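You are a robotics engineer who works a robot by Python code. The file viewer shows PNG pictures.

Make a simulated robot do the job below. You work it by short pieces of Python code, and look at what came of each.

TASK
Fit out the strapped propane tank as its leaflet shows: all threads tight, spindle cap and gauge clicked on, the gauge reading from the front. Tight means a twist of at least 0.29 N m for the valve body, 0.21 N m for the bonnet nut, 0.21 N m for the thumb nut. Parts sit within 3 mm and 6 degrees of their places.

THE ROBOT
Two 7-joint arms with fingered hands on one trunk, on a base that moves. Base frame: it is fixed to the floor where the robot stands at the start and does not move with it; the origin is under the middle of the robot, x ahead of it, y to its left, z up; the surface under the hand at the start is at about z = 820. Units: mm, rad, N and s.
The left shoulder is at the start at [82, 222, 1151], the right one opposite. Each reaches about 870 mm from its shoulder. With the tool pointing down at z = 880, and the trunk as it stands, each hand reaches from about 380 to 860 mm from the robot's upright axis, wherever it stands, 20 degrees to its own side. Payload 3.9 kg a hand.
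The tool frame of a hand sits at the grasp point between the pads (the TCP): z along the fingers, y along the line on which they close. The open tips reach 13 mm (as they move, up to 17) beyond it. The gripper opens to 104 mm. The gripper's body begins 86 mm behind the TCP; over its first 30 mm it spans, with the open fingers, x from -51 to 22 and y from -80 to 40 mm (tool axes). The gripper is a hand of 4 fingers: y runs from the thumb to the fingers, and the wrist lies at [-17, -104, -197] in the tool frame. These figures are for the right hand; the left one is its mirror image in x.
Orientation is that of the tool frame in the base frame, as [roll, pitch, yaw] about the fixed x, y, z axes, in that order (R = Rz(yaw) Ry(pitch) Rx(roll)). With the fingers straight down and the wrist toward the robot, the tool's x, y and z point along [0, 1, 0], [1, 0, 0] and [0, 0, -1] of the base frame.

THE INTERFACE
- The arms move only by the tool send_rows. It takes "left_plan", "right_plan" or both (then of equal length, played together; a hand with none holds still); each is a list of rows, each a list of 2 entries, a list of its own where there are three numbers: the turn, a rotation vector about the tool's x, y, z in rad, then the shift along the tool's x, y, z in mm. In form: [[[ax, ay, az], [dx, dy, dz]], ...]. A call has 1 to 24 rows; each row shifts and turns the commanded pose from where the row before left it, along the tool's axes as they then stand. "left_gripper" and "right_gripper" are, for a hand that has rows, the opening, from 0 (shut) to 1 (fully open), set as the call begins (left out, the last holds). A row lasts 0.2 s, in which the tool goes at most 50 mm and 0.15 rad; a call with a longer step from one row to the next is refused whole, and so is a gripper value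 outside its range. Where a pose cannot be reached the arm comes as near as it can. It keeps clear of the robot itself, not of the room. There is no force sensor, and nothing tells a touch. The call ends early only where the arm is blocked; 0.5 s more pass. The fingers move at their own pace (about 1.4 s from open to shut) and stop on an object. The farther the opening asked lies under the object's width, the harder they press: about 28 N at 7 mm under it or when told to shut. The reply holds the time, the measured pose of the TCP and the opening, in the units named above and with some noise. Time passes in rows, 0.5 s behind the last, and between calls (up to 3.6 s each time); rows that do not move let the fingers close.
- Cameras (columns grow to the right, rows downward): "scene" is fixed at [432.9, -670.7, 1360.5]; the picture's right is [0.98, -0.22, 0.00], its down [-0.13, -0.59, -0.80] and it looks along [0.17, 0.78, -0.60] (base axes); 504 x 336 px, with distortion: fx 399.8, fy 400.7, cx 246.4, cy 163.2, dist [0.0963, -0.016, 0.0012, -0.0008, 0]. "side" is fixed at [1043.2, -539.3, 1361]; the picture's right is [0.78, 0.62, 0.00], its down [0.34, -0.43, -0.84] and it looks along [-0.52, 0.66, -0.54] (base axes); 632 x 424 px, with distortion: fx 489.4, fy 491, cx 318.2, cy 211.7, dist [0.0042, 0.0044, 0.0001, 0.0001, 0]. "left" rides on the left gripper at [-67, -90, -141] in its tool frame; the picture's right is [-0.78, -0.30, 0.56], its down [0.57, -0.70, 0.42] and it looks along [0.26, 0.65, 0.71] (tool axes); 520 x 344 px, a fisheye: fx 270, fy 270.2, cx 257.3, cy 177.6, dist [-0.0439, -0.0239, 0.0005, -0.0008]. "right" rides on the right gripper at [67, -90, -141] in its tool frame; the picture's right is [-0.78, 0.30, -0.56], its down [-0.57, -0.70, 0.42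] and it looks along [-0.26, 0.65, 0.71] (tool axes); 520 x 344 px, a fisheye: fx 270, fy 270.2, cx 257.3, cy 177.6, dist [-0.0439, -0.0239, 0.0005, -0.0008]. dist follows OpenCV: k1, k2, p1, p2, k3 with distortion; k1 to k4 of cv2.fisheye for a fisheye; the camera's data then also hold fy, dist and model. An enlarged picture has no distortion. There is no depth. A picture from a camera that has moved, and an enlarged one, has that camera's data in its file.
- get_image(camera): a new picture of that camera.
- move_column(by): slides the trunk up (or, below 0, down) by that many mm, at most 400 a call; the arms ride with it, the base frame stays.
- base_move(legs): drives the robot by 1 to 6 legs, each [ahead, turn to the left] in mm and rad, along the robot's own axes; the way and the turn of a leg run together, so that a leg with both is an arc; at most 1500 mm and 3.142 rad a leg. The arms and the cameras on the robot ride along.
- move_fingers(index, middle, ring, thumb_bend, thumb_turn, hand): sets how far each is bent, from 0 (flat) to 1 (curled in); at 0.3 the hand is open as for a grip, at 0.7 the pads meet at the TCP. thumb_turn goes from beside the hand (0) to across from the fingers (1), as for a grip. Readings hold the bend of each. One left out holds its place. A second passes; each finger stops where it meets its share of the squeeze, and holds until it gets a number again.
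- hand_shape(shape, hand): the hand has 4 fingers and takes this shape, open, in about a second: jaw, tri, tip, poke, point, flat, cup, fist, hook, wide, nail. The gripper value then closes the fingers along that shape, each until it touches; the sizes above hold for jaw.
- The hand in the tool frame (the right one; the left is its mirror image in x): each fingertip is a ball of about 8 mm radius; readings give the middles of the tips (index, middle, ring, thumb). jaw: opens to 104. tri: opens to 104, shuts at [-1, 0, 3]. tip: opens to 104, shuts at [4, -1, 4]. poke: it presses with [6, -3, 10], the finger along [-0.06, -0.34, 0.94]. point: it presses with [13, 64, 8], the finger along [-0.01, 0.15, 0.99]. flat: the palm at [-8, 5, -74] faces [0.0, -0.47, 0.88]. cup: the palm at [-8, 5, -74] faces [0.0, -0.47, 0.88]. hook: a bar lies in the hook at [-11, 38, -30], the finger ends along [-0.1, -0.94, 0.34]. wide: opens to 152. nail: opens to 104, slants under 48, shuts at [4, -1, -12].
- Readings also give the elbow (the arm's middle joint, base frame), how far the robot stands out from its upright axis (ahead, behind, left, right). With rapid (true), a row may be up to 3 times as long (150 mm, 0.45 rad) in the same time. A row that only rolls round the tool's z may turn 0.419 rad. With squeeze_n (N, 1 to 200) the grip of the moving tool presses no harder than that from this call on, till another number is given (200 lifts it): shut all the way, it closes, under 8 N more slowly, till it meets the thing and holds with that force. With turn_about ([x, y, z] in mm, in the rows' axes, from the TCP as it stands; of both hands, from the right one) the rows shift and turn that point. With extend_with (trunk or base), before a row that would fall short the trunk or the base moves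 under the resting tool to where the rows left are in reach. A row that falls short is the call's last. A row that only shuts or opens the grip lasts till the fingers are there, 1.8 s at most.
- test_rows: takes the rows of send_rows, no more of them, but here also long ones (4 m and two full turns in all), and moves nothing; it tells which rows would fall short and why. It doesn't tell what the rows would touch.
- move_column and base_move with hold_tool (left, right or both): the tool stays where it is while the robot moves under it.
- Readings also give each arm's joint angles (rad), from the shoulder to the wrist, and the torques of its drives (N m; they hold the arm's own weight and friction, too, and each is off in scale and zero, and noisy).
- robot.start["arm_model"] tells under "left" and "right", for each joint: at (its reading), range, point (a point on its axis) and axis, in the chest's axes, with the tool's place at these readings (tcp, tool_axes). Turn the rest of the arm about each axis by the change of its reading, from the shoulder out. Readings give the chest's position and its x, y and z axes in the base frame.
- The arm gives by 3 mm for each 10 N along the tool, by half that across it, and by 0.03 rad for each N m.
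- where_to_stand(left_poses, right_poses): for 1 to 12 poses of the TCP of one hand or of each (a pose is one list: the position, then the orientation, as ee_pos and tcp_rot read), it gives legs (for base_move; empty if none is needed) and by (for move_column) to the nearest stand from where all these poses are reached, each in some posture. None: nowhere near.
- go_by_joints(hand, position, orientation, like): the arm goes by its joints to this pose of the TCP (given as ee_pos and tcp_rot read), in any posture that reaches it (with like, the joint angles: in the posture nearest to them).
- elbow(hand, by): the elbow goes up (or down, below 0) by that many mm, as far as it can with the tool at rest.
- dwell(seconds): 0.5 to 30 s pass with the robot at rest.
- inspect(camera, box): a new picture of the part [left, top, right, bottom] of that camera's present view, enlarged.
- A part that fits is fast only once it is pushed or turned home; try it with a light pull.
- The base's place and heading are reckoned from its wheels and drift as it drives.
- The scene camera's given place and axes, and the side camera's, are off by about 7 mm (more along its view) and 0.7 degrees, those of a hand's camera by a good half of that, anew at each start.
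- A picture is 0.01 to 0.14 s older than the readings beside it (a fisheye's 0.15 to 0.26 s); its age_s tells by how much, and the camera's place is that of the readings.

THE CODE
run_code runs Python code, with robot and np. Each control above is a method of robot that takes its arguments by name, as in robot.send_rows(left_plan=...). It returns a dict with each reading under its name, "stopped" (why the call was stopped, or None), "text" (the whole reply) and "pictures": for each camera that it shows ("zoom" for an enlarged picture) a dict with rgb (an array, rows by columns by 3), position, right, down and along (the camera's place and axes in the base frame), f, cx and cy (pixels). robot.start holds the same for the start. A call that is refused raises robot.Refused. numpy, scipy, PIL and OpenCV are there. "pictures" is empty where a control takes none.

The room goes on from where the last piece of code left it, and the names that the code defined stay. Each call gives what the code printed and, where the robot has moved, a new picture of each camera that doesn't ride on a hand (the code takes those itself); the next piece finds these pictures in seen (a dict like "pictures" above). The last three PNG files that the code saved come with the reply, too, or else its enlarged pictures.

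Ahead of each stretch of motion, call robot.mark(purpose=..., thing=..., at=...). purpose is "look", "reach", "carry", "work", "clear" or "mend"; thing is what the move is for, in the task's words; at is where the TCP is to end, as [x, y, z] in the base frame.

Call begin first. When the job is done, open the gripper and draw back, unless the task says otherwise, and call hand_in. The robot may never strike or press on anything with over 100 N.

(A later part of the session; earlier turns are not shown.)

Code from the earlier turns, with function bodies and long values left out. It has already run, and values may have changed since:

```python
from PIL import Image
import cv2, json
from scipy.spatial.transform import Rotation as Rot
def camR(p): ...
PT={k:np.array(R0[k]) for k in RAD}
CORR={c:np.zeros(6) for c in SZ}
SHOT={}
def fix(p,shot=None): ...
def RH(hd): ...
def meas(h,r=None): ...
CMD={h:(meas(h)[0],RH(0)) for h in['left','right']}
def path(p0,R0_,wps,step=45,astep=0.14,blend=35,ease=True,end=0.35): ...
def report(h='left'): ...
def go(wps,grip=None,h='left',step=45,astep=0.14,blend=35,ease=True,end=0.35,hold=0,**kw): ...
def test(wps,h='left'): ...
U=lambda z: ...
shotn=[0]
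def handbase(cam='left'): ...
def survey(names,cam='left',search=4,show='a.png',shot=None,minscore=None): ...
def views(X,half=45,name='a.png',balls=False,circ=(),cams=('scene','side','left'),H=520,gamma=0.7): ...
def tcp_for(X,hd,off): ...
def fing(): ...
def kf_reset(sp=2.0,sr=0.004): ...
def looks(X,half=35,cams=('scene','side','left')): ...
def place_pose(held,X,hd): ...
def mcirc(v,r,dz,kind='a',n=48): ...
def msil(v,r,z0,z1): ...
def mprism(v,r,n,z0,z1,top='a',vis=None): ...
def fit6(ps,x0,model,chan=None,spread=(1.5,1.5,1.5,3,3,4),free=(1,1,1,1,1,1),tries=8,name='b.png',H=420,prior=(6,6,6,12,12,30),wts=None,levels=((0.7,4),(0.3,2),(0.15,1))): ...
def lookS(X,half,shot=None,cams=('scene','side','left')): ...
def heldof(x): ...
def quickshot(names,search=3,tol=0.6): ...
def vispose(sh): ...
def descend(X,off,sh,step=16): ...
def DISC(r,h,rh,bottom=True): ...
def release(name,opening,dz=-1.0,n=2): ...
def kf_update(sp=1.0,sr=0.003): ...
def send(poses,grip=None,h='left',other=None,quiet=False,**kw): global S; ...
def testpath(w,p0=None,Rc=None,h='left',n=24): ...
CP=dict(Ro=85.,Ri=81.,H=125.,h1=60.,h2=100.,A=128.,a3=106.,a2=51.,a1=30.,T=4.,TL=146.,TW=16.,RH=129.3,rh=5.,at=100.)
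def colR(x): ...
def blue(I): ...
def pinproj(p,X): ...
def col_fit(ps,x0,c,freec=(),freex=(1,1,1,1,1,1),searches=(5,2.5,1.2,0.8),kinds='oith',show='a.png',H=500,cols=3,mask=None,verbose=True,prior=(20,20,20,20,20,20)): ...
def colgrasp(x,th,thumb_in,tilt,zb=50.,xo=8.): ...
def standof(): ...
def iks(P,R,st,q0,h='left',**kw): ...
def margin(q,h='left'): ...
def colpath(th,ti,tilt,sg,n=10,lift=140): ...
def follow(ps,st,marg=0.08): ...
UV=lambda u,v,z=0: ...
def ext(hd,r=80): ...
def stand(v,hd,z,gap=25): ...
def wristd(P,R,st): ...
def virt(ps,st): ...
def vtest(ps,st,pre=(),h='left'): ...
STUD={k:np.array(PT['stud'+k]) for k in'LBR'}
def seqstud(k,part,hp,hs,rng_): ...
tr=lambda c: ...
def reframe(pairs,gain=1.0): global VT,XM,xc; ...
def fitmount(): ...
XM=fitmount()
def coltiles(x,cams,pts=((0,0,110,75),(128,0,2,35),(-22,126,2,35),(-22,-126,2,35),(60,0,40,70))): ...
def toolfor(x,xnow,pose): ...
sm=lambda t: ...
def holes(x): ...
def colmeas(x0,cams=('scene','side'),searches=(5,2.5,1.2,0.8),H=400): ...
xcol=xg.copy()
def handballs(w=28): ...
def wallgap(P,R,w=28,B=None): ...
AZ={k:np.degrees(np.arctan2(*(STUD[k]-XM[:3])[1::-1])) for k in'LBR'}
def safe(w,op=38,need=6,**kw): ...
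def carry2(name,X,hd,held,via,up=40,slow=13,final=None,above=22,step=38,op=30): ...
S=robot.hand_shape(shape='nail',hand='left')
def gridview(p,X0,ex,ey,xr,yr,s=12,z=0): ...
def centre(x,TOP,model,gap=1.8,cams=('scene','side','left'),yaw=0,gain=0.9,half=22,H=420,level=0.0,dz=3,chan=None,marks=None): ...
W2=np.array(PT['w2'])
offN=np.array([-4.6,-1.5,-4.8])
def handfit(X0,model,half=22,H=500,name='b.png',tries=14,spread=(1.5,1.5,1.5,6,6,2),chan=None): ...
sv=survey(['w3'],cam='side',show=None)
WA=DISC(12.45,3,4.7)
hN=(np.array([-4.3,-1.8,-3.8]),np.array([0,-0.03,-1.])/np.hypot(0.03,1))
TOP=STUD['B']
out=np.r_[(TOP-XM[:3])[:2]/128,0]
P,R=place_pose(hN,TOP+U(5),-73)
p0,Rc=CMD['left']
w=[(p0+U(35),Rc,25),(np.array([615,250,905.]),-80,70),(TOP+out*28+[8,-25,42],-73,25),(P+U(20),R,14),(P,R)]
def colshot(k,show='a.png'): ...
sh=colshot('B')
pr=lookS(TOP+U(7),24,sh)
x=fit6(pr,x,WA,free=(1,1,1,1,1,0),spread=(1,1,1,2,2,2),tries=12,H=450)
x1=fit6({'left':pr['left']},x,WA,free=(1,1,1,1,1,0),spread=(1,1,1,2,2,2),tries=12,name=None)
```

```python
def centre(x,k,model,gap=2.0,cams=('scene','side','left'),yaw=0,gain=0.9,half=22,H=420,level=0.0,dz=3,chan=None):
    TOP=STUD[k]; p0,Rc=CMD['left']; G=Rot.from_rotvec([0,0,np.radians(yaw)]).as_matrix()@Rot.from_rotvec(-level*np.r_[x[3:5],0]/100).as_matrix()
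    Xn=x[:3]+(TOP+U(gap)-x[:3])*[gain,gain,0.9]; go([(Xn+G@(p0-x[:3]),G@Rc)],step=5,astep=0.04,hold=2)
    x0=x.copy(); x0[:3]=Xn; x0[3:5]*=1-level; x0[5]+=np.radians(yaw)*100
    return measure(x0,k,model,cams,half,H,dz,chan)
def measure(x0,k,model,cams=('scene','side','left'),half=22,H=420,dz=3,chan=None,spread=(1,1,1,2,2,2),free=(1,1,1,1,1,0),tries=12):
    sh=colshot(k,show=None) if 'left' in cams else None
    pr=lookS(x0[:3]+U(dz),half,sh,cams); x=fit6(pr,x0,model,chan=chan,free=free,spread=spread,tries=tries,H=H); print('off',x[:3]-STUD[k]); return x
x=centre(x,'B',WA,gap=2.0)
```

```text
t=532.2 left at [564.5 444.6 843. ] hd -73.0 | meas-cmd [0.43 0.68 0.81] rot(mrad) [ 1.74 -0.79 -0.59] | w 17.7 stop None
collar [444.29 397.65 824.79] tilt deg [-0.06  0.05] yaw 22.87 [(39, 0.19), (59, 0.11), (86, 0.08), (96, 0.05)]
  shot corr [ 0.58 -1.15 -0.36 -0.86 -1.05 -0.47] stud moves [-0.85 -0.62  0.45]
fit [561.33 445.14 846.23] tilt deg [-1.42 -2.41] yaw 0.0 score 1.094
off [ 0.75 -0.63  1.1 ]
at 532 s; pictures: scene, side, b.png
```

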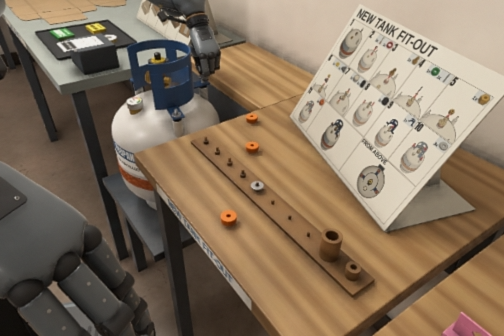

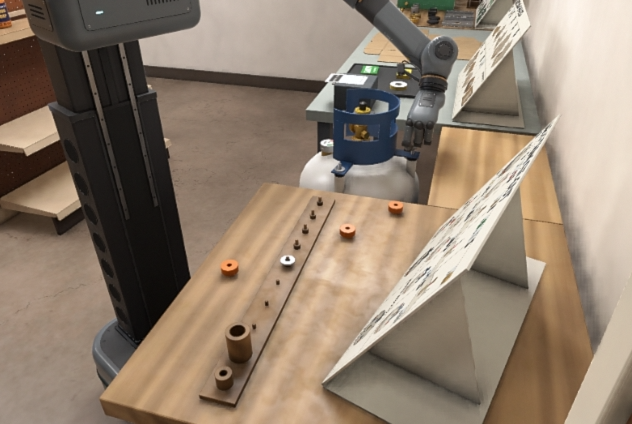

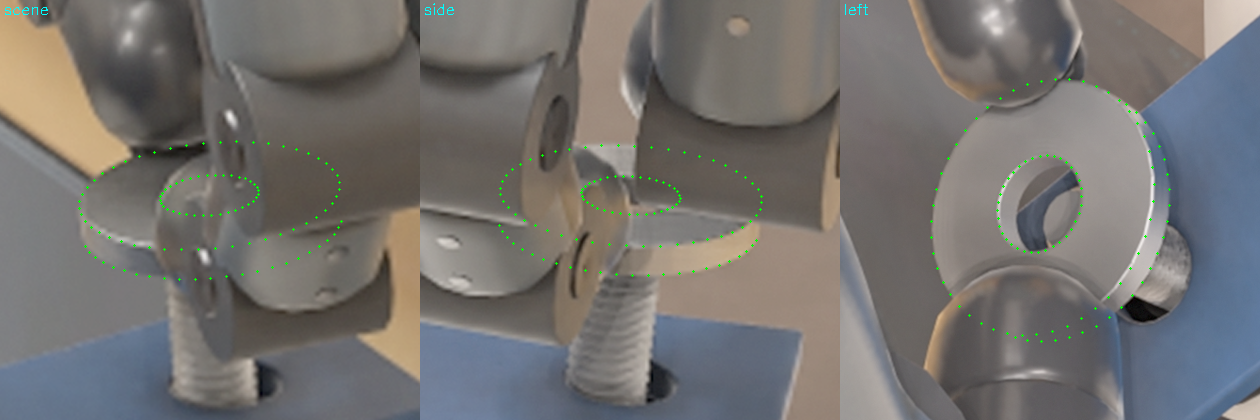

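```python
p0,Rc=CMD['left']; d=np.r_[0.7*(TOP-x[:3])[:2],0]
send([(p0+d-U(z),Rc) for z in (0.3,1.6,3.2,5,7,7)]); fing()
x=measure(np.r_[TOP-U(5.5),x[3:]],'B',WA,spread=(1,1,3,4,4,2))
```

```text
t=533.6 left at [564.1 444.9 835.2] hd -73.0 | meas-cmd [0.56 0.54 0.01] rot(mrad) [ 1.74 -0.79 -0.59] | w 17.7 stop None
bend [0.73, 1.0, 1.0, 0.5, 1.0] tips [[-7.9, 15.5, -11.9], [10.9, -2.9, -54.9], [30.1, -5.3, -62.2], [0.1, -19.1, -12.2]] w 17.7 tq [10.21, 14.33, 8.43, -0.61, 0.96, 0.28, 0.03]
collar [442.71 396.32 824.19] tilt deg [-0.08 -0.09] yaw 22.93 [(26, 0.16), (44, 0.07), (72, 0.06), (85, 0.06)]
  shot corr [-1.4   0.39 -0.5  -0.39  1.69 -0.75] stud moves [0.84 0.57 0.79]
fit [560.67 445.82 839.02] tilt deg [-1.44 -1.87] yaw 0.0 score 1.067
off [ 0.1   0.05 -6.11]
at 534 s; pictures: scene, side, b.png
```

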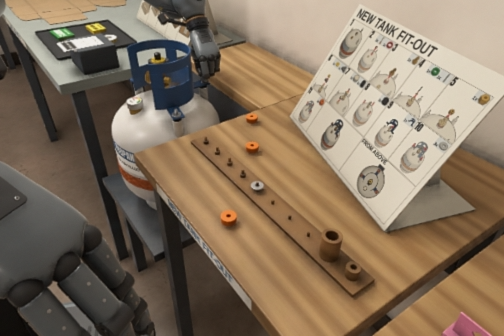

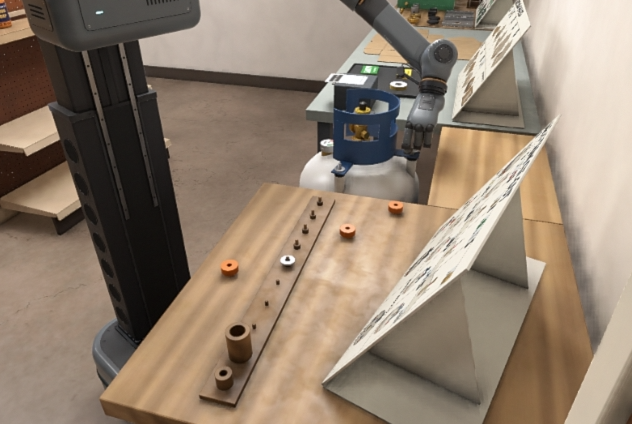

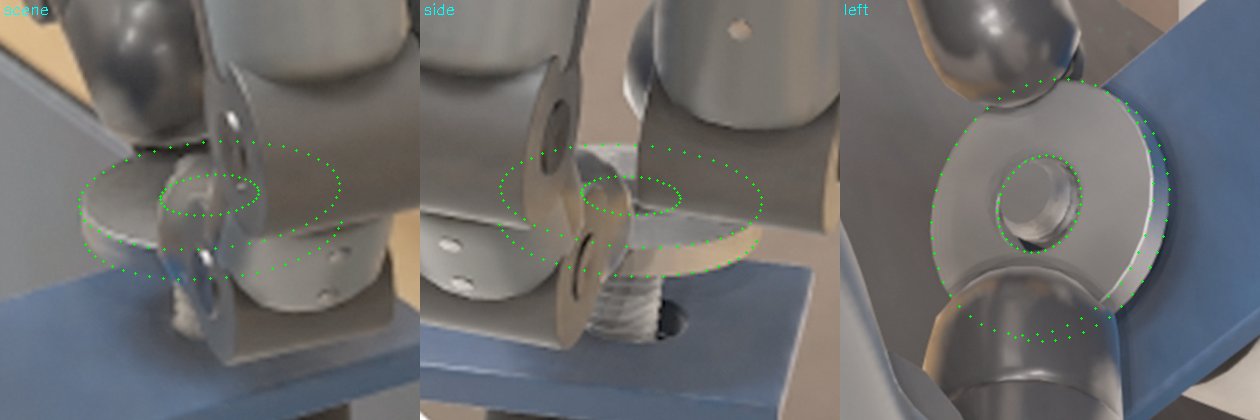

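```python
p0,Rc=CMD['left']
send([(p0-U(z),Rc) for z in (3.5,7.2,9.0)],quiet=True); print(S['left_ee_pos'])
W3=np.array(PT['w3']); p0,Rc=CMD['left']; TL_=STUD['L']; outL=np.r_[(TL_-XM[:3])[:2]/128,0]
for hp in(0,15):
    PW=tcp_for(W3-U(3),hp,offN); PL,RL=place_pose(hN,TL_+U(5),28)
    w=[(p0+U(30)+out*2,Rc,12),(TOP+out*30+[10,-45,55],-68,30),(PW+U(70),hp,35),(PW+U(28),hp)]
    for nm,mid in{'over':[((500,260,985),hp+8,60),(PL+U(140)+outL*5,28,40)],'behind':[((625,330,920),hp+5,80),((560,545,920),24,70),(PL+U(70)+outL*25,28,30)]}.items():
        full=w+[(PW,hp,0),(PW+U(55),hp,25)]+mid+[(PL+U(22),RL,15),(PL,RL),(PL-U(20),RL)]
        ps=path(*CMD['left'],full,step=12,astep=0.05,ease=False); g=[wallgap(P,R,w=48)[0] for P,R in ps]
        print(hp,nm,round(min(g[:-8]),1),testpath(full))
```

```text
[563.9, 445.3, 826.3]
0 over 17.9 left hand would fall short: row 17, 18, 19, 20, 21, 22, 23 (row 17: the arm would meet the robot's body; short by 13.0 mm and 0.017 rad; another posture of the arm reaches the last pose; with extend_w
0 behind 13.4 every row is in reach
15 over 17.9 left hand would fall short: row 18, 19, 20, 21, 22, 23 (row 18: the arm would meet the robot's body; short by 30.0 mm and 0.017 rad; another posture of the arm reaches the last pose; with extend_with 
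15 behind 13.6 every row is in reach
at 535 s; pictures: scene, side
```

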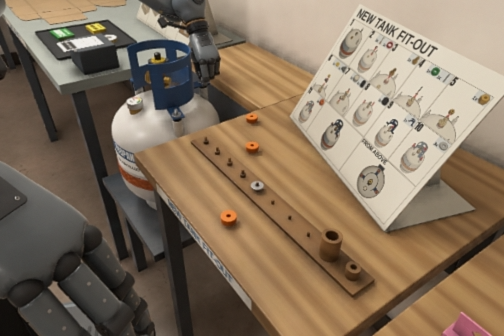

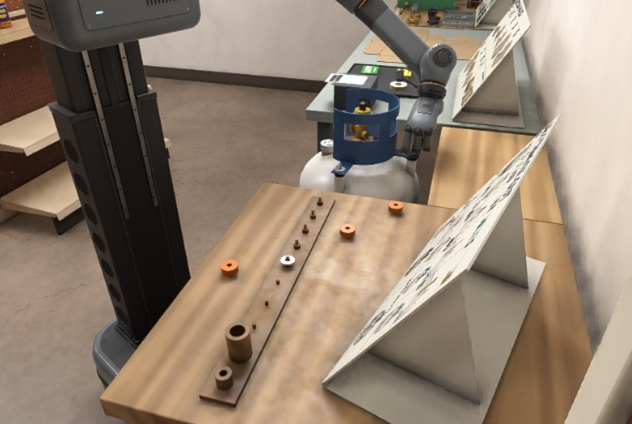

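```python
PW=tcp_for(W3-U(3),5,offN)
w=[(p0+U(30)+out*2,Rc,12),(TOP+out*30+[10,-45,55],-68,30),(PW+U(70),5,35),(PW+U(28),5)]; safe(w,op=50)
release('washer',0.32,dz=0,n=2)
robot.mark(purpose='reach',thing='washer',at=list(PW))
go(w,hold=2); kf_update(); fing(); print(S['left_joint angles'])
pr=looks(TOP-U(13),22,('scene','side')); x=fit6(pr,np.r_[TOP[:2],829.3,0,0,0],WA,free=(1,1,1,1,1,0),spread=(1,1,1,2,2,2),tries=8,H=350); print('off',x[:3]-TOP)
sh=quickshot(['w3']); print(vispose(sh)[0])
descend(W3-U(3),offN,sh)
sh=quickshot(['w3']); pv_,Rv=vispose(sh); print(meas('left')[0],pv_,'washer underside in tool',Rv.T@(W3-U(3)-pv_))
views(W3+U(2),26,balls=True,H=450);
```

```text
wall gap 17.9 [ -9.   2. -98.] [564. 445. 838.] every row is in reach
t=541.0 left at [607.8 -51.7 858. ] hd 4.8 | meas-cmd [ 1.28 -0.17 -1.27] rot(mrad) [ 3.76  2.93 -3.06] | w 32.7 stop None
bend [0.7, 0.93, 0.95, 0.5, 1.0] tips [[-8.9, 23.3, -11.1], [10.7, -4.0, -45.7], [30.4, -7.0, -53.4], [-0.6, -26.4, -13.0]] w 32.7 tq [16.33, 3.09, 8.55, 1.21, -1.36, -0.15, 0.0]
[1.3, 0.494, -1.909, 1.731, 0.525, -1.204, 2.128]
fit [560.86 444.2  830.18] tilt deg [ 0.31 -0.1 ] yaw 0.0 score 0.929
off [  0.28  -1.57 -14.95]
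shot 77 {'w3': [-0.8, 0.6]}
  used ['w3'] [ 0.21 -0.79  0.11  0.74  0.23 -0.1 ] [0.01]
[607.3  -50.54 858.14]
vis [607.3  -50.54 858.14] d [ -0.78  -0.99 -26.86]
shot 78 {'w3': [-2.6, -0.1]}
  used ['w3'] [-0.59 -1.97  0.13  0.9  -0.52  0.09] [0.02]
[605.7 -51.9 831.6] [607.27 -50.66 832.99] washer underside in tool [-5.4  -2.31 -3.1 ]
at 542 s; pictures: scene, side, b.png, a.png
```

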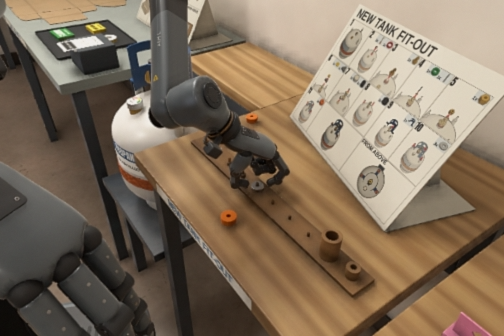

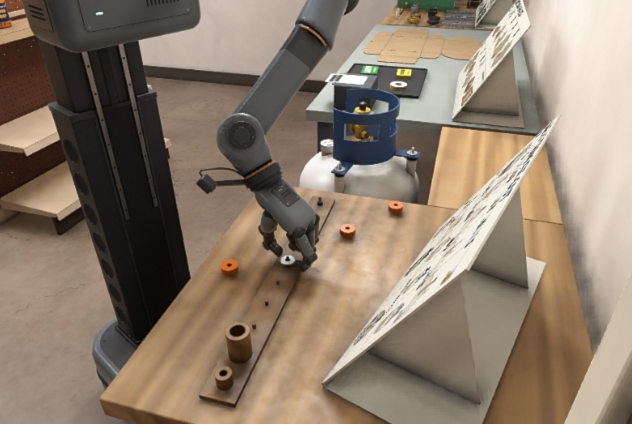

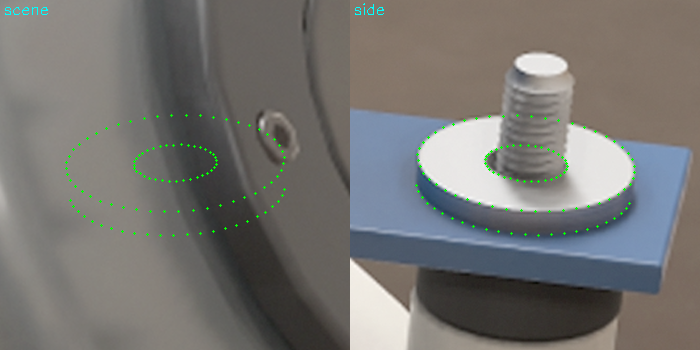

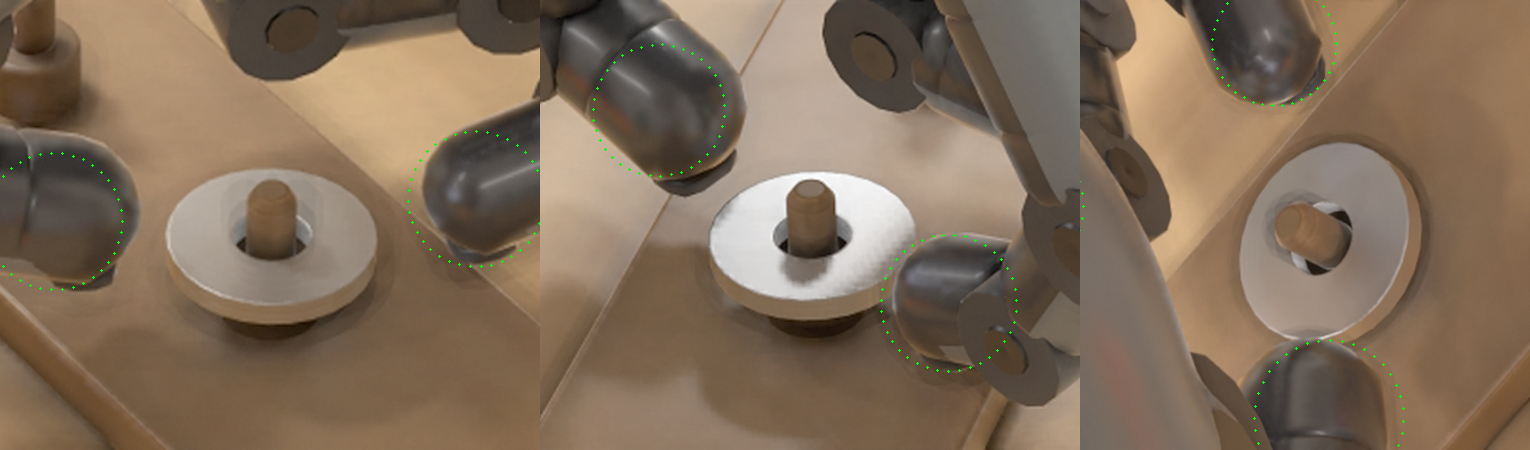

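```python
p0,Rc=CMD['left']; p0=p0-U(1.2); send([(p0,Rc)]*4,0.0,squeeze_n=5); fing()
pr=looks(W3,22,('scene','side')); x=fit6(pr,np.r_[W3-U(3),0,0,0],WA,free=(1,1,1,1,1,0),spread=(1,1,1,3,3,2),tries=8,H=400,name='c.png'); print(heldof(x))
assert 14<S['left_gripper_width']<24
send([(p0+U(z),Rc) for z in(2,6,12,19,24,24)]); fing()
pr=looks(W3+U(24),22); x=fit6(pr,np.r_[x[:3]+U(24),0,0,0],WA,free=(1,1,1,1,1,0),spread=(1,1,1.5,3,3,2),tries=12,H=420); hN=heldof(x); print(hN)
```

```text
t=543.4 left at [605.6 -51.7 829.8] hd 4.7 | meas-cmd [-0.53  0.84 -0.71] rot(mrad) [ 0.72  2.17 -5.  ] | w 18.7 stop None
bend [0.73, 0.95, 0.97, 0.5, 1.0] tips [[-7.6, 14.1, -12.6], [10.9, -4.4, -49.1], [30.5, -6.9, -56.6], [-0.7, -18.6, -13.5]] w 18.7 tq [15.05, 2.72, 8.21, 0.24, -1.05, -0.26, 0.01]
fit [604.22 -55.92 836.22] tilt deg [-0.85 -5.6 ] yaw 0.0 score 1.306
(array([-5.88, -1.43, -4.39]), array([ 0.03, -0.1 , -0.99]))
t=544.8 left at [605.9 -51.9 856.1] hd 4.7 | meas-cmd [-0.23  0.64  1.59] rot(mrad) [ 2.71  2.34 -5.  ] | w 15.9 stop None
bend [0.73, 0.99, 1.0, 0.5, 1.0] tips [[-8.5, 12.2, -11.5], [10.7, -3.5, -55.5], [30.3, -5.1, -63.4], [-0.3, -19.3, -13.6]] w 15.9 tq [16.58, 2.65, 9.24, 0.84, -1.28, -0.25, 0.07]
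fit [602.94 -55.09 858.12] tilt deg [ 0.14 -5.83] yaw 0.0 score 1.180
(array([-3.36, -1.78, -3.62]), array([ 0.01, -0.1 , -0.99]))
at 545 s; pictures: scene, side, c.png, b.png
```

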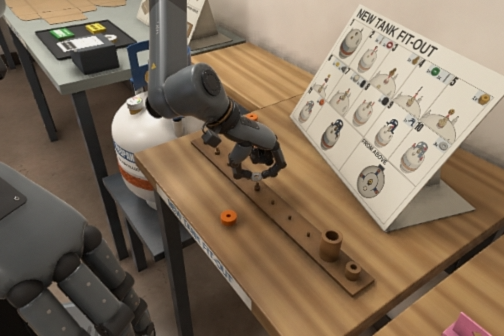

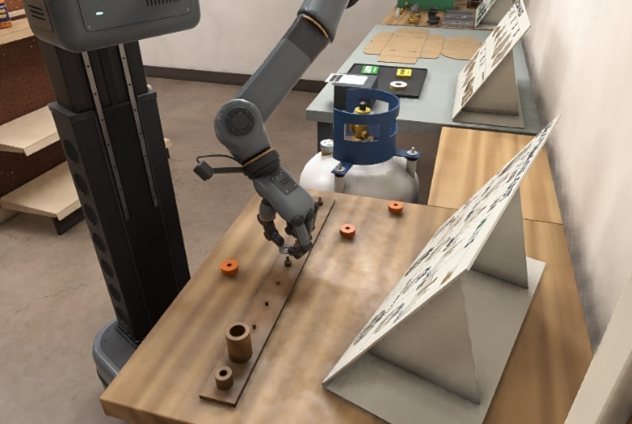

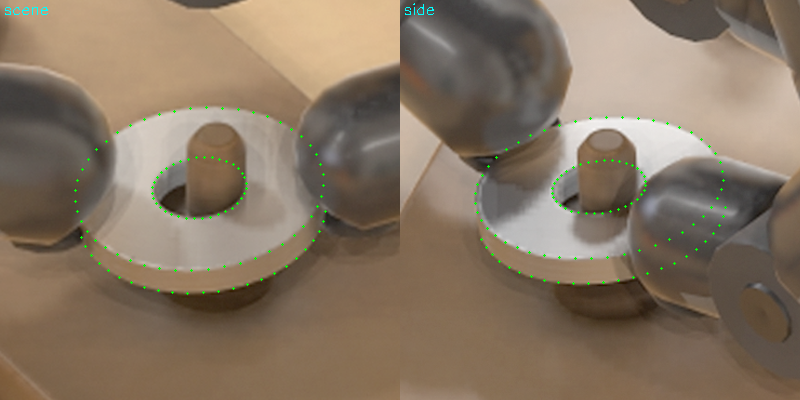

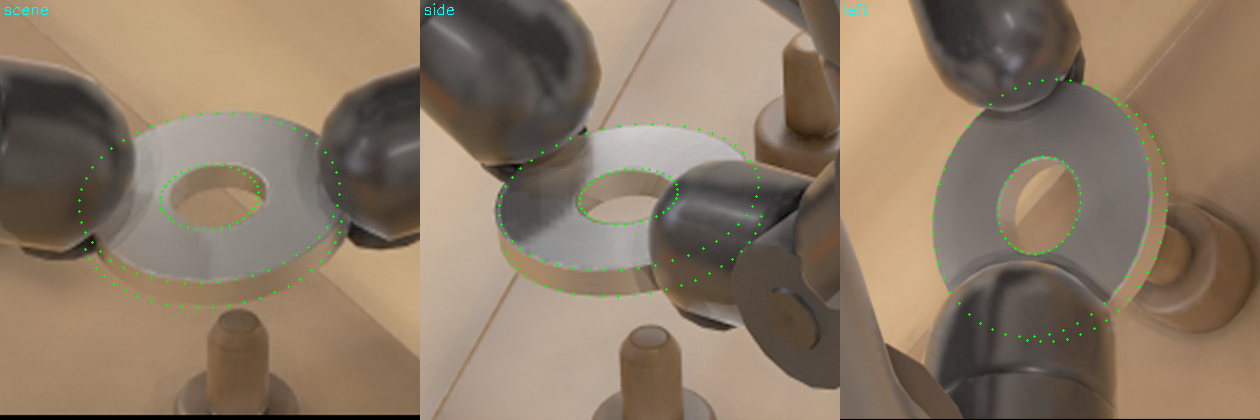

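```python
hN=(np.array([-3.9,-1.6,-3.8]),hN[1]); TOP=STUD['L']; out=outL
PL,RL=place_pose(hN,TOP+U(6),27); p0,Rc=CMD['left']
w=[(p0+U(35),Rc,25),((630,330,925),12,80),((560,552,925),24,70),(PL+U(62)+outL*25,RL,30),(PL+U(22),RL,15),(PL,RL)]; safe(w,op=46); print(wallgap(PL-U(21),RL,w=48),testpath(w+[(PL-U(21),RL)]))
robot.mark(purpose='carry',thing='washer',at=list(PL-U(20)))
go(w,step=42,hold=0); send([CMD['left']]*1,quiet=True) if False else None
kf_update(); fing(); print(S['left_joint angles']); assert S['left_gripper_width']>10
x=measure(np.r_[TOP+U(6),0,0,0],'L',WA,cams=('left',),spread=(2,2,2,3,3,2),tries=20,H=520); print(heldof(x))
colshot('L');
```

```text
wall gap 18.0 [  0. -41. -32.] [592. 450. 925.] every row is in reach
(np.float64(18.49818697144333), array([ -9.,   2., -98.])) every row is in reach
t=549.9 left at [374.8 509.  848.4] hd 26.8 | meas-cmd [2.36 1.17 1.2 ] rot(mrad) [-2.36 -3.71 -3.51] | w 14.3 stop None
bend [0.73, 0.99, 1.0, 0.5, 1.0] tips [[-7.4, 13.6, -10.3], [10.7, -3.5, -55.5], [30.3, -5.1, -63.4], [-1.6, -19.2, -13.1]] w 14.3 tq [3.26, 7.67, 4.24, -0.98, 0.02, -0.54, -0.03]
[1.054, 1.993, -2.431, 1.937, -0.806, -0.368, 2.843]
collar [441.63 398.   824.51] tilt deg [ 0.18 -0.17] yaw 22.88 [(44, 0.2), (77, 0.08), (96, 0.08), (99, 0.07)]
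  shot corr [ 0.06 -2.65 -0.04 -3.46  3.84 -0.76] stud moves [ 1.84 -1.1   0.45]
fit [375.89 506.22 851.97] tilt deg [1.26 2.69] yaw 0.0 score 0.697
off [2.74 2.45 6.87]
(array([-5.23, -0.39, -4.1 ]), array([-0.03, -0.07, -1.  ]))
collar [441.63 398.02 824.5 ] tilt deg [ 0.18 -0.17] yaw 22.86 [(44, 0.19), (77, 0.08), (96, 0.08), (99, 0.07)]
  shot corr [ 0.07 -2.64 -0.06 -3.49  3.84 -1.  ] stud moves [ 1.82 -1.13  0.45]
at 550 s; pictures: scene, side, b.png, a.png
```

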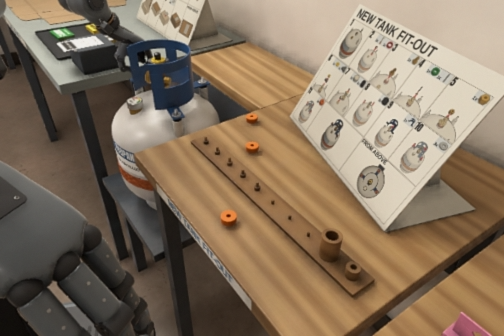

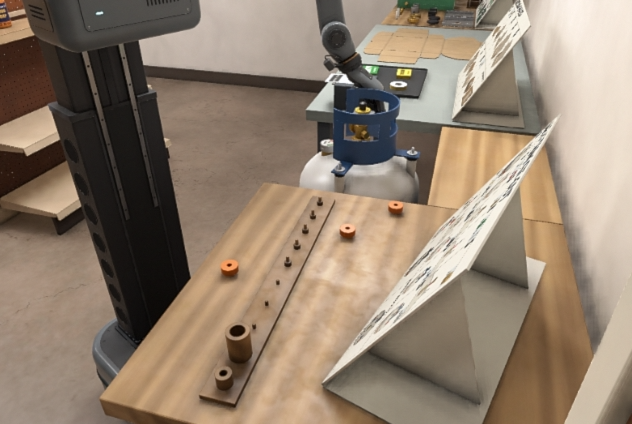

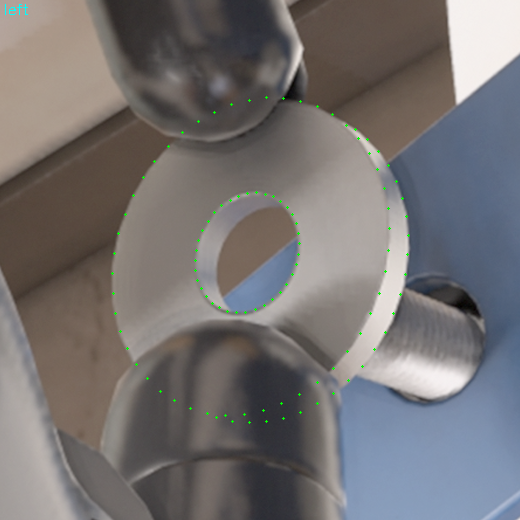

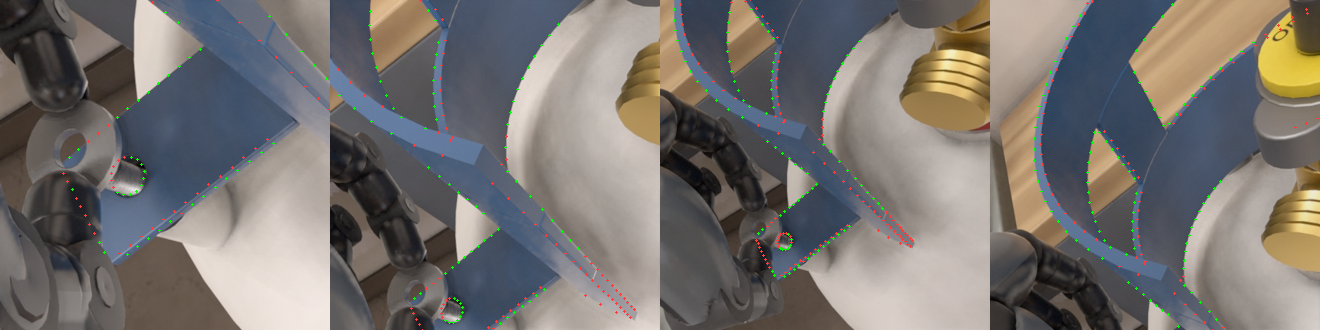

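```python
x=centre(x,'L',WA,gap=2.5,cams=('left',),gain=0.85,H=520); print(heldof(x),S['left_joint angles'])
def studview(k,x=None,model=None,name='a.png',half=20):
    sh=colshot(k,show=None); p=lookS(STUD[k]-U(6),half,sh,('left',))['left']; s=700/p['rgb'].shape[0]; I=cv2.resize((255*(p['rgb']/255.)**0.7).astype(np.uint8),None,fx=s,fy=s,interpolation=cv2.INTER_CUBIC)
    v=p['position']-STUD[k]
    for P_,_ in [mcirc(v,3,0,n=24),mcirc(v,4,-1.5,n=24),mcirc(v,4,-16,'n')]+msil(v,4,-16,-1.5):
        for u in pinproj(p,P_+STUD[k])[0]: cv2.circle(I,tuple(np.round((u+.5)*s-.5).astype(int).tolist()),1,(255,0,255),-1)
    Image.fromarray(I).save(name)
studview('L')
```

```text
t=550.9 left at [372.4 507.5 842.6] hd 26.7 | meas-cmd [ 1.19  1.2  -1.  ] rot(mrad) [-5.57  0.98 -3.07] | w 15.6 stop None
collar [442.45 396.66 826.09] tilt deg [ 0.2  -0.04] yaw 22.81 [(32, 0.19), (70, 0.1), (90, 0.09), (97, 0.08)]
  shot corr [-0.1  -0.68  1.51 -2.2   3.41 -2.93] stud moves [ 0.85  0.15 -1.33]
fit [373.13 502.76 846.62] tilt deg [0.67 4.76] yaw 0.0 score 0.679
off [-0.03 -1.    1.51]
(array([-4.13, -0.72, -2.74]), array([-0.04, -0.03, -1.  ])) [1.045, 1.976, -2.438, 1.936, -0.812, -0.389, 2.855]
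collar [442.45 396.66 826.09] tilt deg [ 0.21 -0.04] yaw 22.82 [(32, 0.19), (70, 0.11), (88, 0.08), (97, 0.07)]
  shot corr [-0.12 -0.67  1.52 -2.12  3.52 -2.84] stud moves [ 0.86  0.17 -1.34]
at 551 s; pictures: scene, side, b.png, a.png
```

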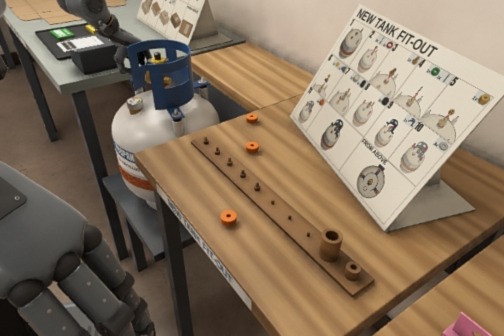

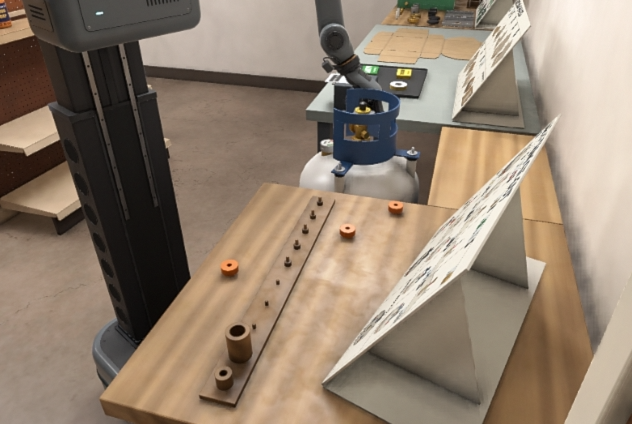

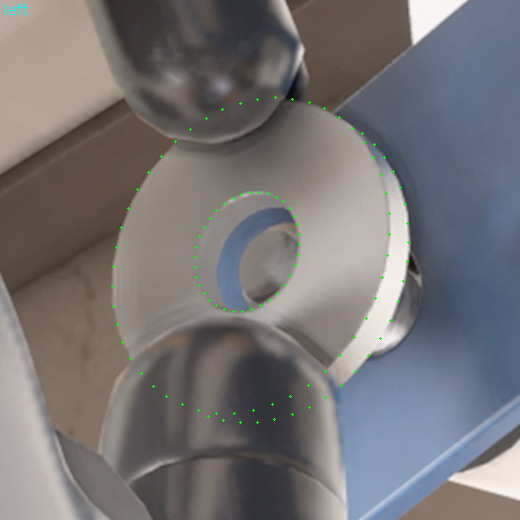

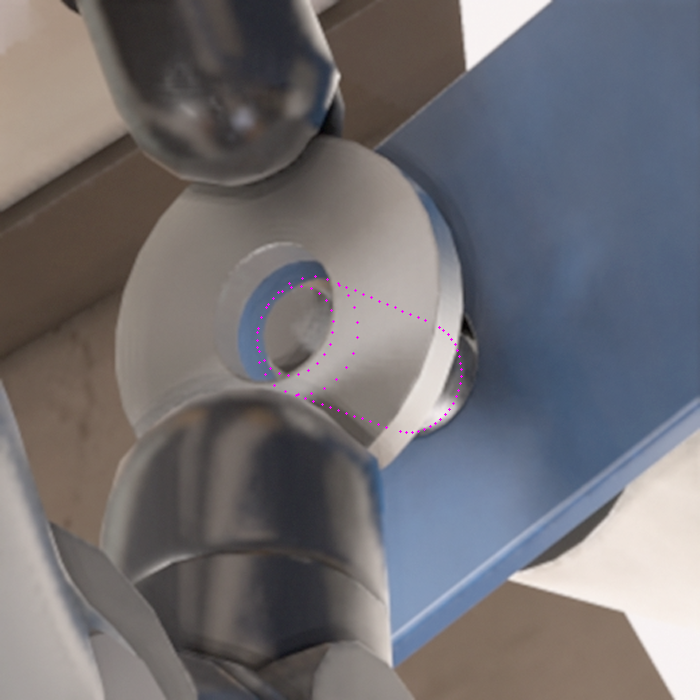

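```python
p0,Rc=CMD['left']; d=np.array([0.15,1.1,0])
send([(p0+d-U(z),Rc) for z in (0.2,1.5,3,4.8,7,7)]); fing()
x=measure(np.r_[TOP-U(5),x[3:]],'L',WA,cams=('left',),spread=(1,1,2,4,4,2),H=560); print(heldof(x))
```

```text
t=552.2 left at [371.3 507.  836.8] hd 26.8 | meas-cmd [-0.06 -0.4   0.2 ] rot(mrad) [-3.77 -0.36 -3.08] | w 16.5 stop None
bend [0.73, 0.99, 1.0, 0.5, 1.0] tips [[-7.6, 13.5, -11.4], [10.7, -3.5, -55.5], [30.3, -5.1, -63.4], [-0.8, -17.8, -13.8]] w 16.5 tq [1.56, 7.44, 2.56, -1.94, -0.06, -0.41, -0.03]
collar [441.96 397.22 823.16] tilt deg [ 0.18 -0.09] yaw 22.87 [(30, 0.21), (64, 0.1), (91, 0.1), (93, 0.08)]
  shot corr [-1.22 -2.39 -0.85 -2.23  3.53 -1.49] stud moves [ 1.48 -0.32  1.7 ]
fit [372.09 504.03 842.04] tilt deg [1.57 3.32] yaw 0.0 score 0.769
off [-1.07  0.27 -3.06]
(array([-4.36, -0.37, -6.15]), array([-0.04, -0.06, -1.  ]))
at 552 s; pictures: scene, side, b.png
```

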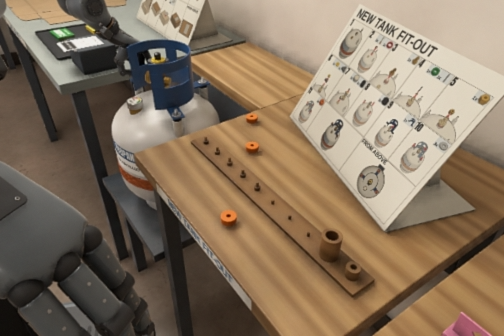

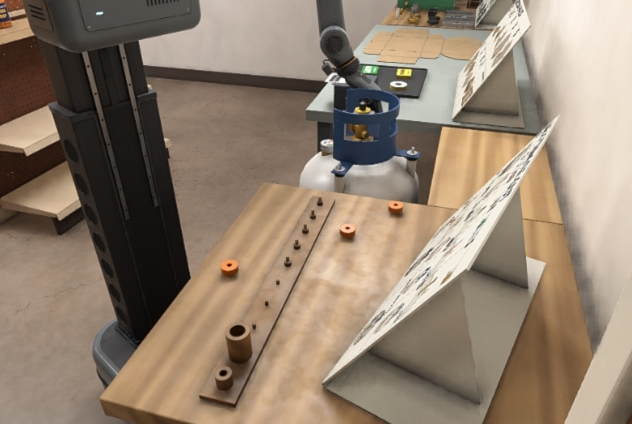

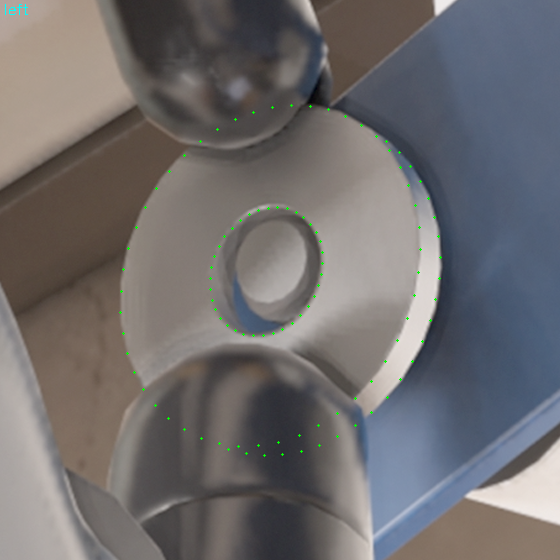

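```python
p0,Rc=CMD['left']; d=np.array([1.0,-0.2,0])
t=test([(p0+d-U(z),Rc) for z in (5,11)]); assert 'every row' in t,t
send([(p0+d-U(z),Rc) for z in (0.8,3,6,9,10.3,10.3)]); fing(); print(S['left_joint angles'])
x=measure(np.r_[TOP-U(14),x[3:]],'L',WA,cams=('left',),spread=(1,1,2,4,4,2),H=560); print(heldof(x))
```

```text
t=553.5 left at [371.7 508.2 826.1] hd 26.9 | meas-cmd [-0.66  1.   -0.2 ] rot(mrad) [-3.77 -0.36 -1.08] | w 16.6 stop None
bend [0.73, 0.99, 1.0, 0.5, 1.0] tips [[-7.6, 13.5, -11.4], [10.7, -3.5, -55.5], [30.3, -5.1, -63.4], [-0.8, -17.8, -13.8]] w 16.6 tq [3.2, 8.24, 3.27, -1.61, -0.16, -0.46, 0.05]
[1.021, 1.897, -2.445, 1.883, -0.85, -0.424, 2.948]
collar [443.14 397.59 824.08] tilt deg [ 0.17 -0.11] yaw 22.87 [(27, 0.23), (60, 0.11), (91, 0.11), (96, 0.08)]
  shot corr [-0.41 -1.1  -0.84 -2.57  3.37 -1.37] stud moves [ 0.29 -0.71  0.82]
fit [372.29 504.09 831.34] tilt deg [2.09 3.38] yaw 0.0 score 0.728
off [ -0.86   0.32 -13.76]
(array([-4.33, -1.59, -5.46]), array([-0.05, -0.06, -1.  ]))
at 554 s; pictures: scene, side, b.png
```

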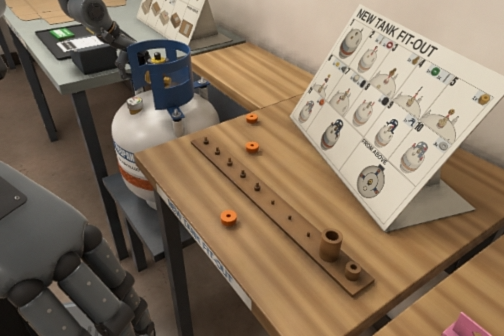

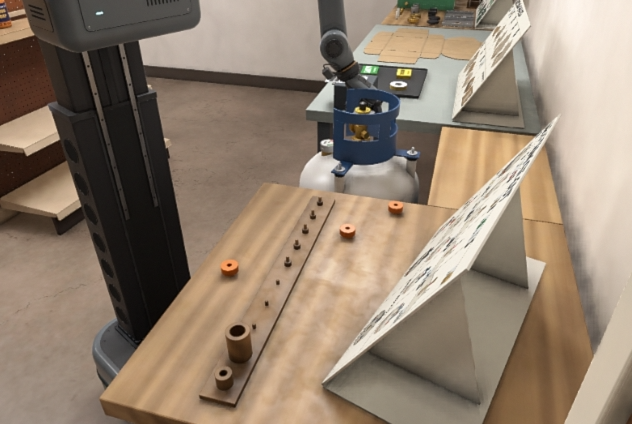

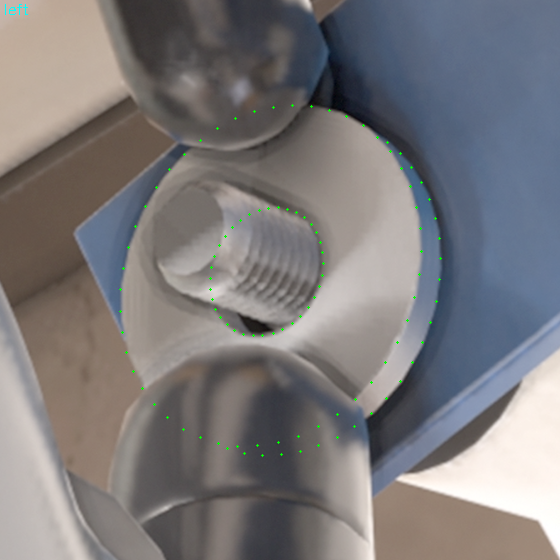

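```python
def RT(hd,roll=8.):
    """hand at heading hd, leaning toward its ring side"""
    return RH(hd)@Rot.from_rotvec([0,-np.radians(roll),0]).as_matrix()
print('back of the hand goes to',RH(0).T@(RT(0)@[0,0,-100]))
offT=np.array([1.5,-0.5,3.6])
for roll in(0,8,12,16):
    for k in'BL':
        print(roll,k,[(d,round(wallgap(np.r_[STUD[k][:2],842.5]-RT(AZ[k]-90+d,roll)@offT,RT(AZ[k]-90+d,roll),44)[0])) for d in range(-50,61,10)])
pr=looks(np.array(PT['tn1'])-U(8),24,('scene','side'))
for k in('tn1','tn2','tn3'): print(k,PT[k])
```

```text
back of the hand goes to [ 13.92   0.   -99.03]
0 B [(-50, -11), (-40, -5), (-30, 1), (-20, 8), (-10, 12), (0, 14), (10, 12), (20, 10), (30, 6), (40, 2), (50, -3), (60, -8)]
0 L [(-50, -10), (-40, -5), (-30, 2), (-20, 9), (-10, 13), (0, 15), (10, 13), (20, 11), (30, 8), (40, 4), (50, -2), (60, -7)]
8 B [(-50, -7), (-40, -1), (-30, 5), (-20, 12), (-10, 18), (0, 25), (10, 27), (20, 22), (30, 16), (40, 9), (50, 3), (60, -4)]
8 L [(-50, -6), (-40, 0), (-30, 6), (-20, 12), (-10, 19), (0, 26), (10, 29), (20, 24), (30, 17), (40, 11), (50, 4), (60, -2)]
12 B [(-50, -5), (-40, 0), (-30, 6), (-20, 12), (-10, 19), (0, 25), (10, 28), (20, 23), (30, 17), (40, 11), (50, 5), (60, -1)]
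12 L [(-50, -4), (-40, 1), (-30, 7), (-20, 13), (-10, 20), (0, 26), (10, 30), (20, 24), (30, 19), (40, 12), (50, 6), (60, 0)]
16 B [(-50, -4), (-40, 1), (-30, 7), (-20, 13), (-10, 20), (0, 25), (10, 28), (20, 23), (30, 18), (40, 12), (50, 6), (60, 0)]
16 L [(-50, -3), (-40, 2), (-30, 8), (-20, 14), (-10, 20), (0, 26), (10, 30), (20, 24), (30, 19), (40, 13), (50, 7), (60, 2)]
tn1 [655.54 211.94 836.2 ]
tn2 [627.68  86.21 836.19]
tn3 [ 535.35 -125.16  836.17]
at 554 s; pictures: 2197_zoom.png, 2198_zoom.png
```

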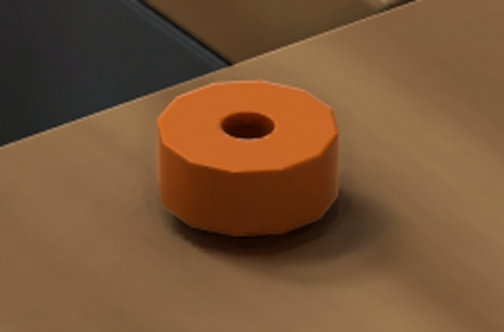

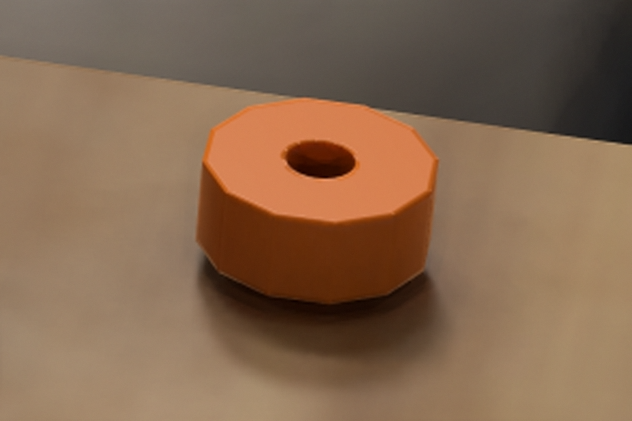

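```python
def nutpose(k,d,zball,dx=0,dy=0,roll=8.):
    R=RT(AZ[k]-90+d,roll); return np.r_[STUD[k][:2],zball]-R@offT+RH(AZ[k]-90+d)@[dx,dy,0],R
def pickpose(name,hd,zball=831.6,roll=8.):
    R=RT(hd,roll); return np.r_[PT[name][:2],zball]-R@offT,R
up=lambda p,z,o=(0,0,0):(p[0]+U(z)+np.array(o),p[1])
st=standof(); p0,Rc=CMD['left']
for dz in(0,50,80,110):
    stv=st+[0,0,0,dz]; pk=pickpose('tn1',35); a=nutpose('L',38,862)
    seq=[(p0+U(max(dz,70))+outL*(0 if dz>60 else 10),Rc),(p0+U(max(dz,80))+outL*25,Rc),(np.array([480,548,925.]),RH(26)),(np.array([600,470,925.]),RH(28)),(np.array([645,320,910.]),RH(32)),up(pk,50),pk,up(pk,50),
         (np.array([640,330,925.]),RT(42)),(np.array([590,500,925.]),RT(52)),(np.array([480,555,925.]),RT(62)),up(a,50,outL*25),a,nutpose('L',38,847),nutpose('L',8,847),nutpose('L',-24,846),nutpose('L',8,844,22,18),nutpose('L',8,844,-10,-18),nutpose('L',38,843),nutpose('L',-24,843),up(nutpose('L',0,843),70,outL*20)]
    print(dz,vtest(seq,stv))
```

```text
0 14, 15, 16, 17, 18, 19, 20, 21|joint 3, 7 at its |9.0|0.0
50 13, 14, 15, 16, 21|joint 3, 7 at its |54.0|0.0
80 OK
110 OK
at 554 s; pictures: scene, side
```

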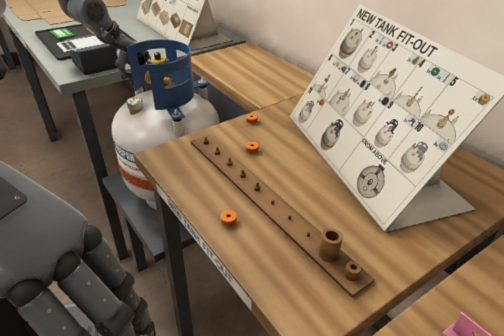

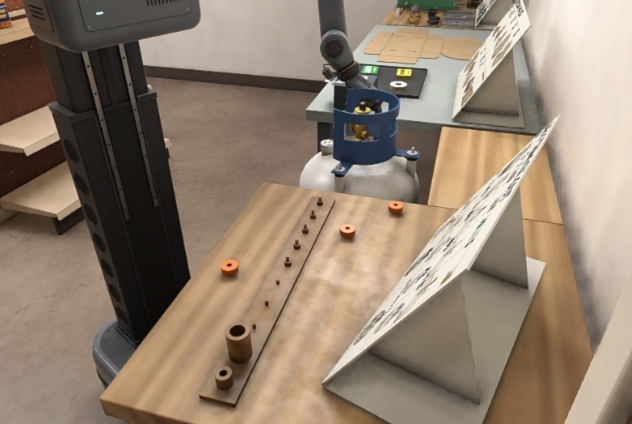

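```python
release('washer',0.33,dz=-0.5,n=2); print(S['left_gripper_width']); assert S['left_gripper_width']>28
robot.mark(purpose='clear',thing='washer',at=list(CMD['left'][0]+U(110)))
z0=S['chest position'][2]; S=robot.move_column(by=110); dzc=S['chest position'][2]-z0; print(dzc,S['left_ee_pos'],S['stopped'])
CMD['left']=(CMD['left'][0]+U(110),CMD['left'][1]); CMD['right']=(CMD['right'][0]+U(110),CMD['right'][1]); kf_reset(); kf_update(); report()
x=measure(np.r_[TOP[:2],829.3,0,0,0],'L',WA,cams=('left',),spread=(1,1,1,2,2,2),H=500); print(wallgap(*CMD['left'],w=104))
```

```text
36.8
110.0 [373.0, 508.5, 934.5] None
t=557.0 left at [373.  508.5 934.5] hd 26.7 | meas-cmd [ 0.12  0.25 -0.25] rot(mrad) [-2.12 -0.13 -1.09] | w 36.4 stop None
collar [445.06 398.97 824.3 ] tilt deg [ 0.05 -0.16] yaw 22.65 [(48, 0.1), (76, 0.09), (73, 0.08), (105, 0.08)]
  shot corr [ 1.21 -0.04 -2.32 -5.24  0.34 -2.95] stud moves [-1.99 -2.4   0.9 ]
fit [372.15 504.88 826.05] tilt deg [ 2.23 -0.1 ] yaw 0.0 score 0.976
off [ -1.01   1.11 -19.06]
(np.float64(34.4307112283378), array([-11.,  67., -24.]))
at 557 s; pictures: scene, side, b.png
```

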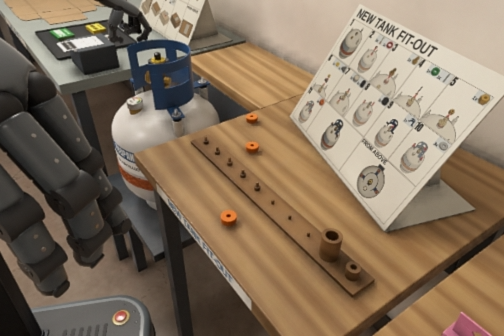

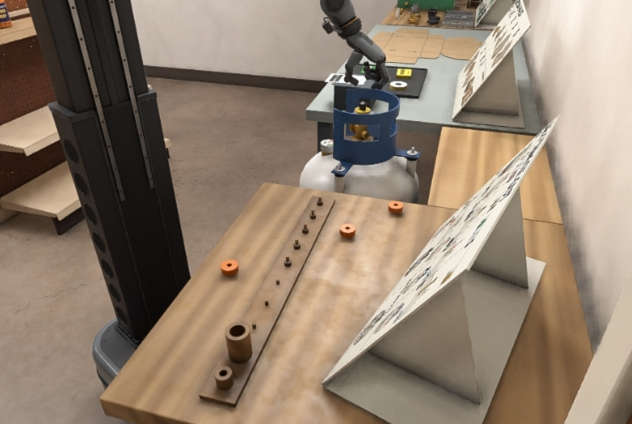

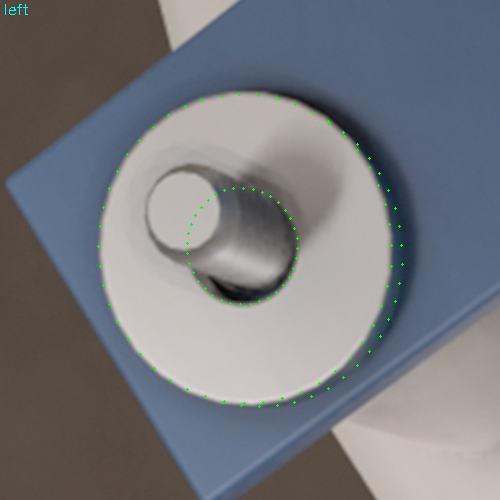

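```python
ims=[]
for box in([385,120,465,190],[290,80,365,160],[335,145,410,215]):
    p=robot.inspect(camera='scene',box=box)['pictures']['zoom']; ims.append(cv2.resize(p['rgb'],(int(p['rgb'].shape[1]*560/p['rgb'].shape[0]),560),interpolation=cv2.INTER_CUBIC))
O=np.hstack(ims); Image.fromarray(cv2.resize(O,None,fx=1950/O.shape[1],fy=1950/O.shape[1],interpolation=cv2.INTER_AREA) if O.shape[1]>1950 else O).save('a.png')
NUT=lambda v:mprism(v,15,12,4,16)+[mcirc(v,4.3,16,n=30)]
XN={}
for k in('tn1','tn2','tn3'):
    pr=looks(np.array(PT[k])-U(7),22,('scene','side')); XN[k]=fit6(pr,np.r_[np.array(PT[k])-U(16),0,0,0],NUT,free=(1,1,1,0,0,1),spread=(.5,.5,.5,0,0,18),tries=14,H=450,prior=(6,6,6,12,12,300))
```

```text
fit [655.57 211.97 820.13] tilt deg [0. 0.] yaw -20.7 score 1.444
fit [627.76  86.31 820.11] tilt deg [0. 0.] yaw 12.4 score 1.439
fit [ 535.41 -125.17  820.03] tilt deg [0. 0.] yaw -22.3 score 1.493
at 557 s; pictures: a.png, b.png
```

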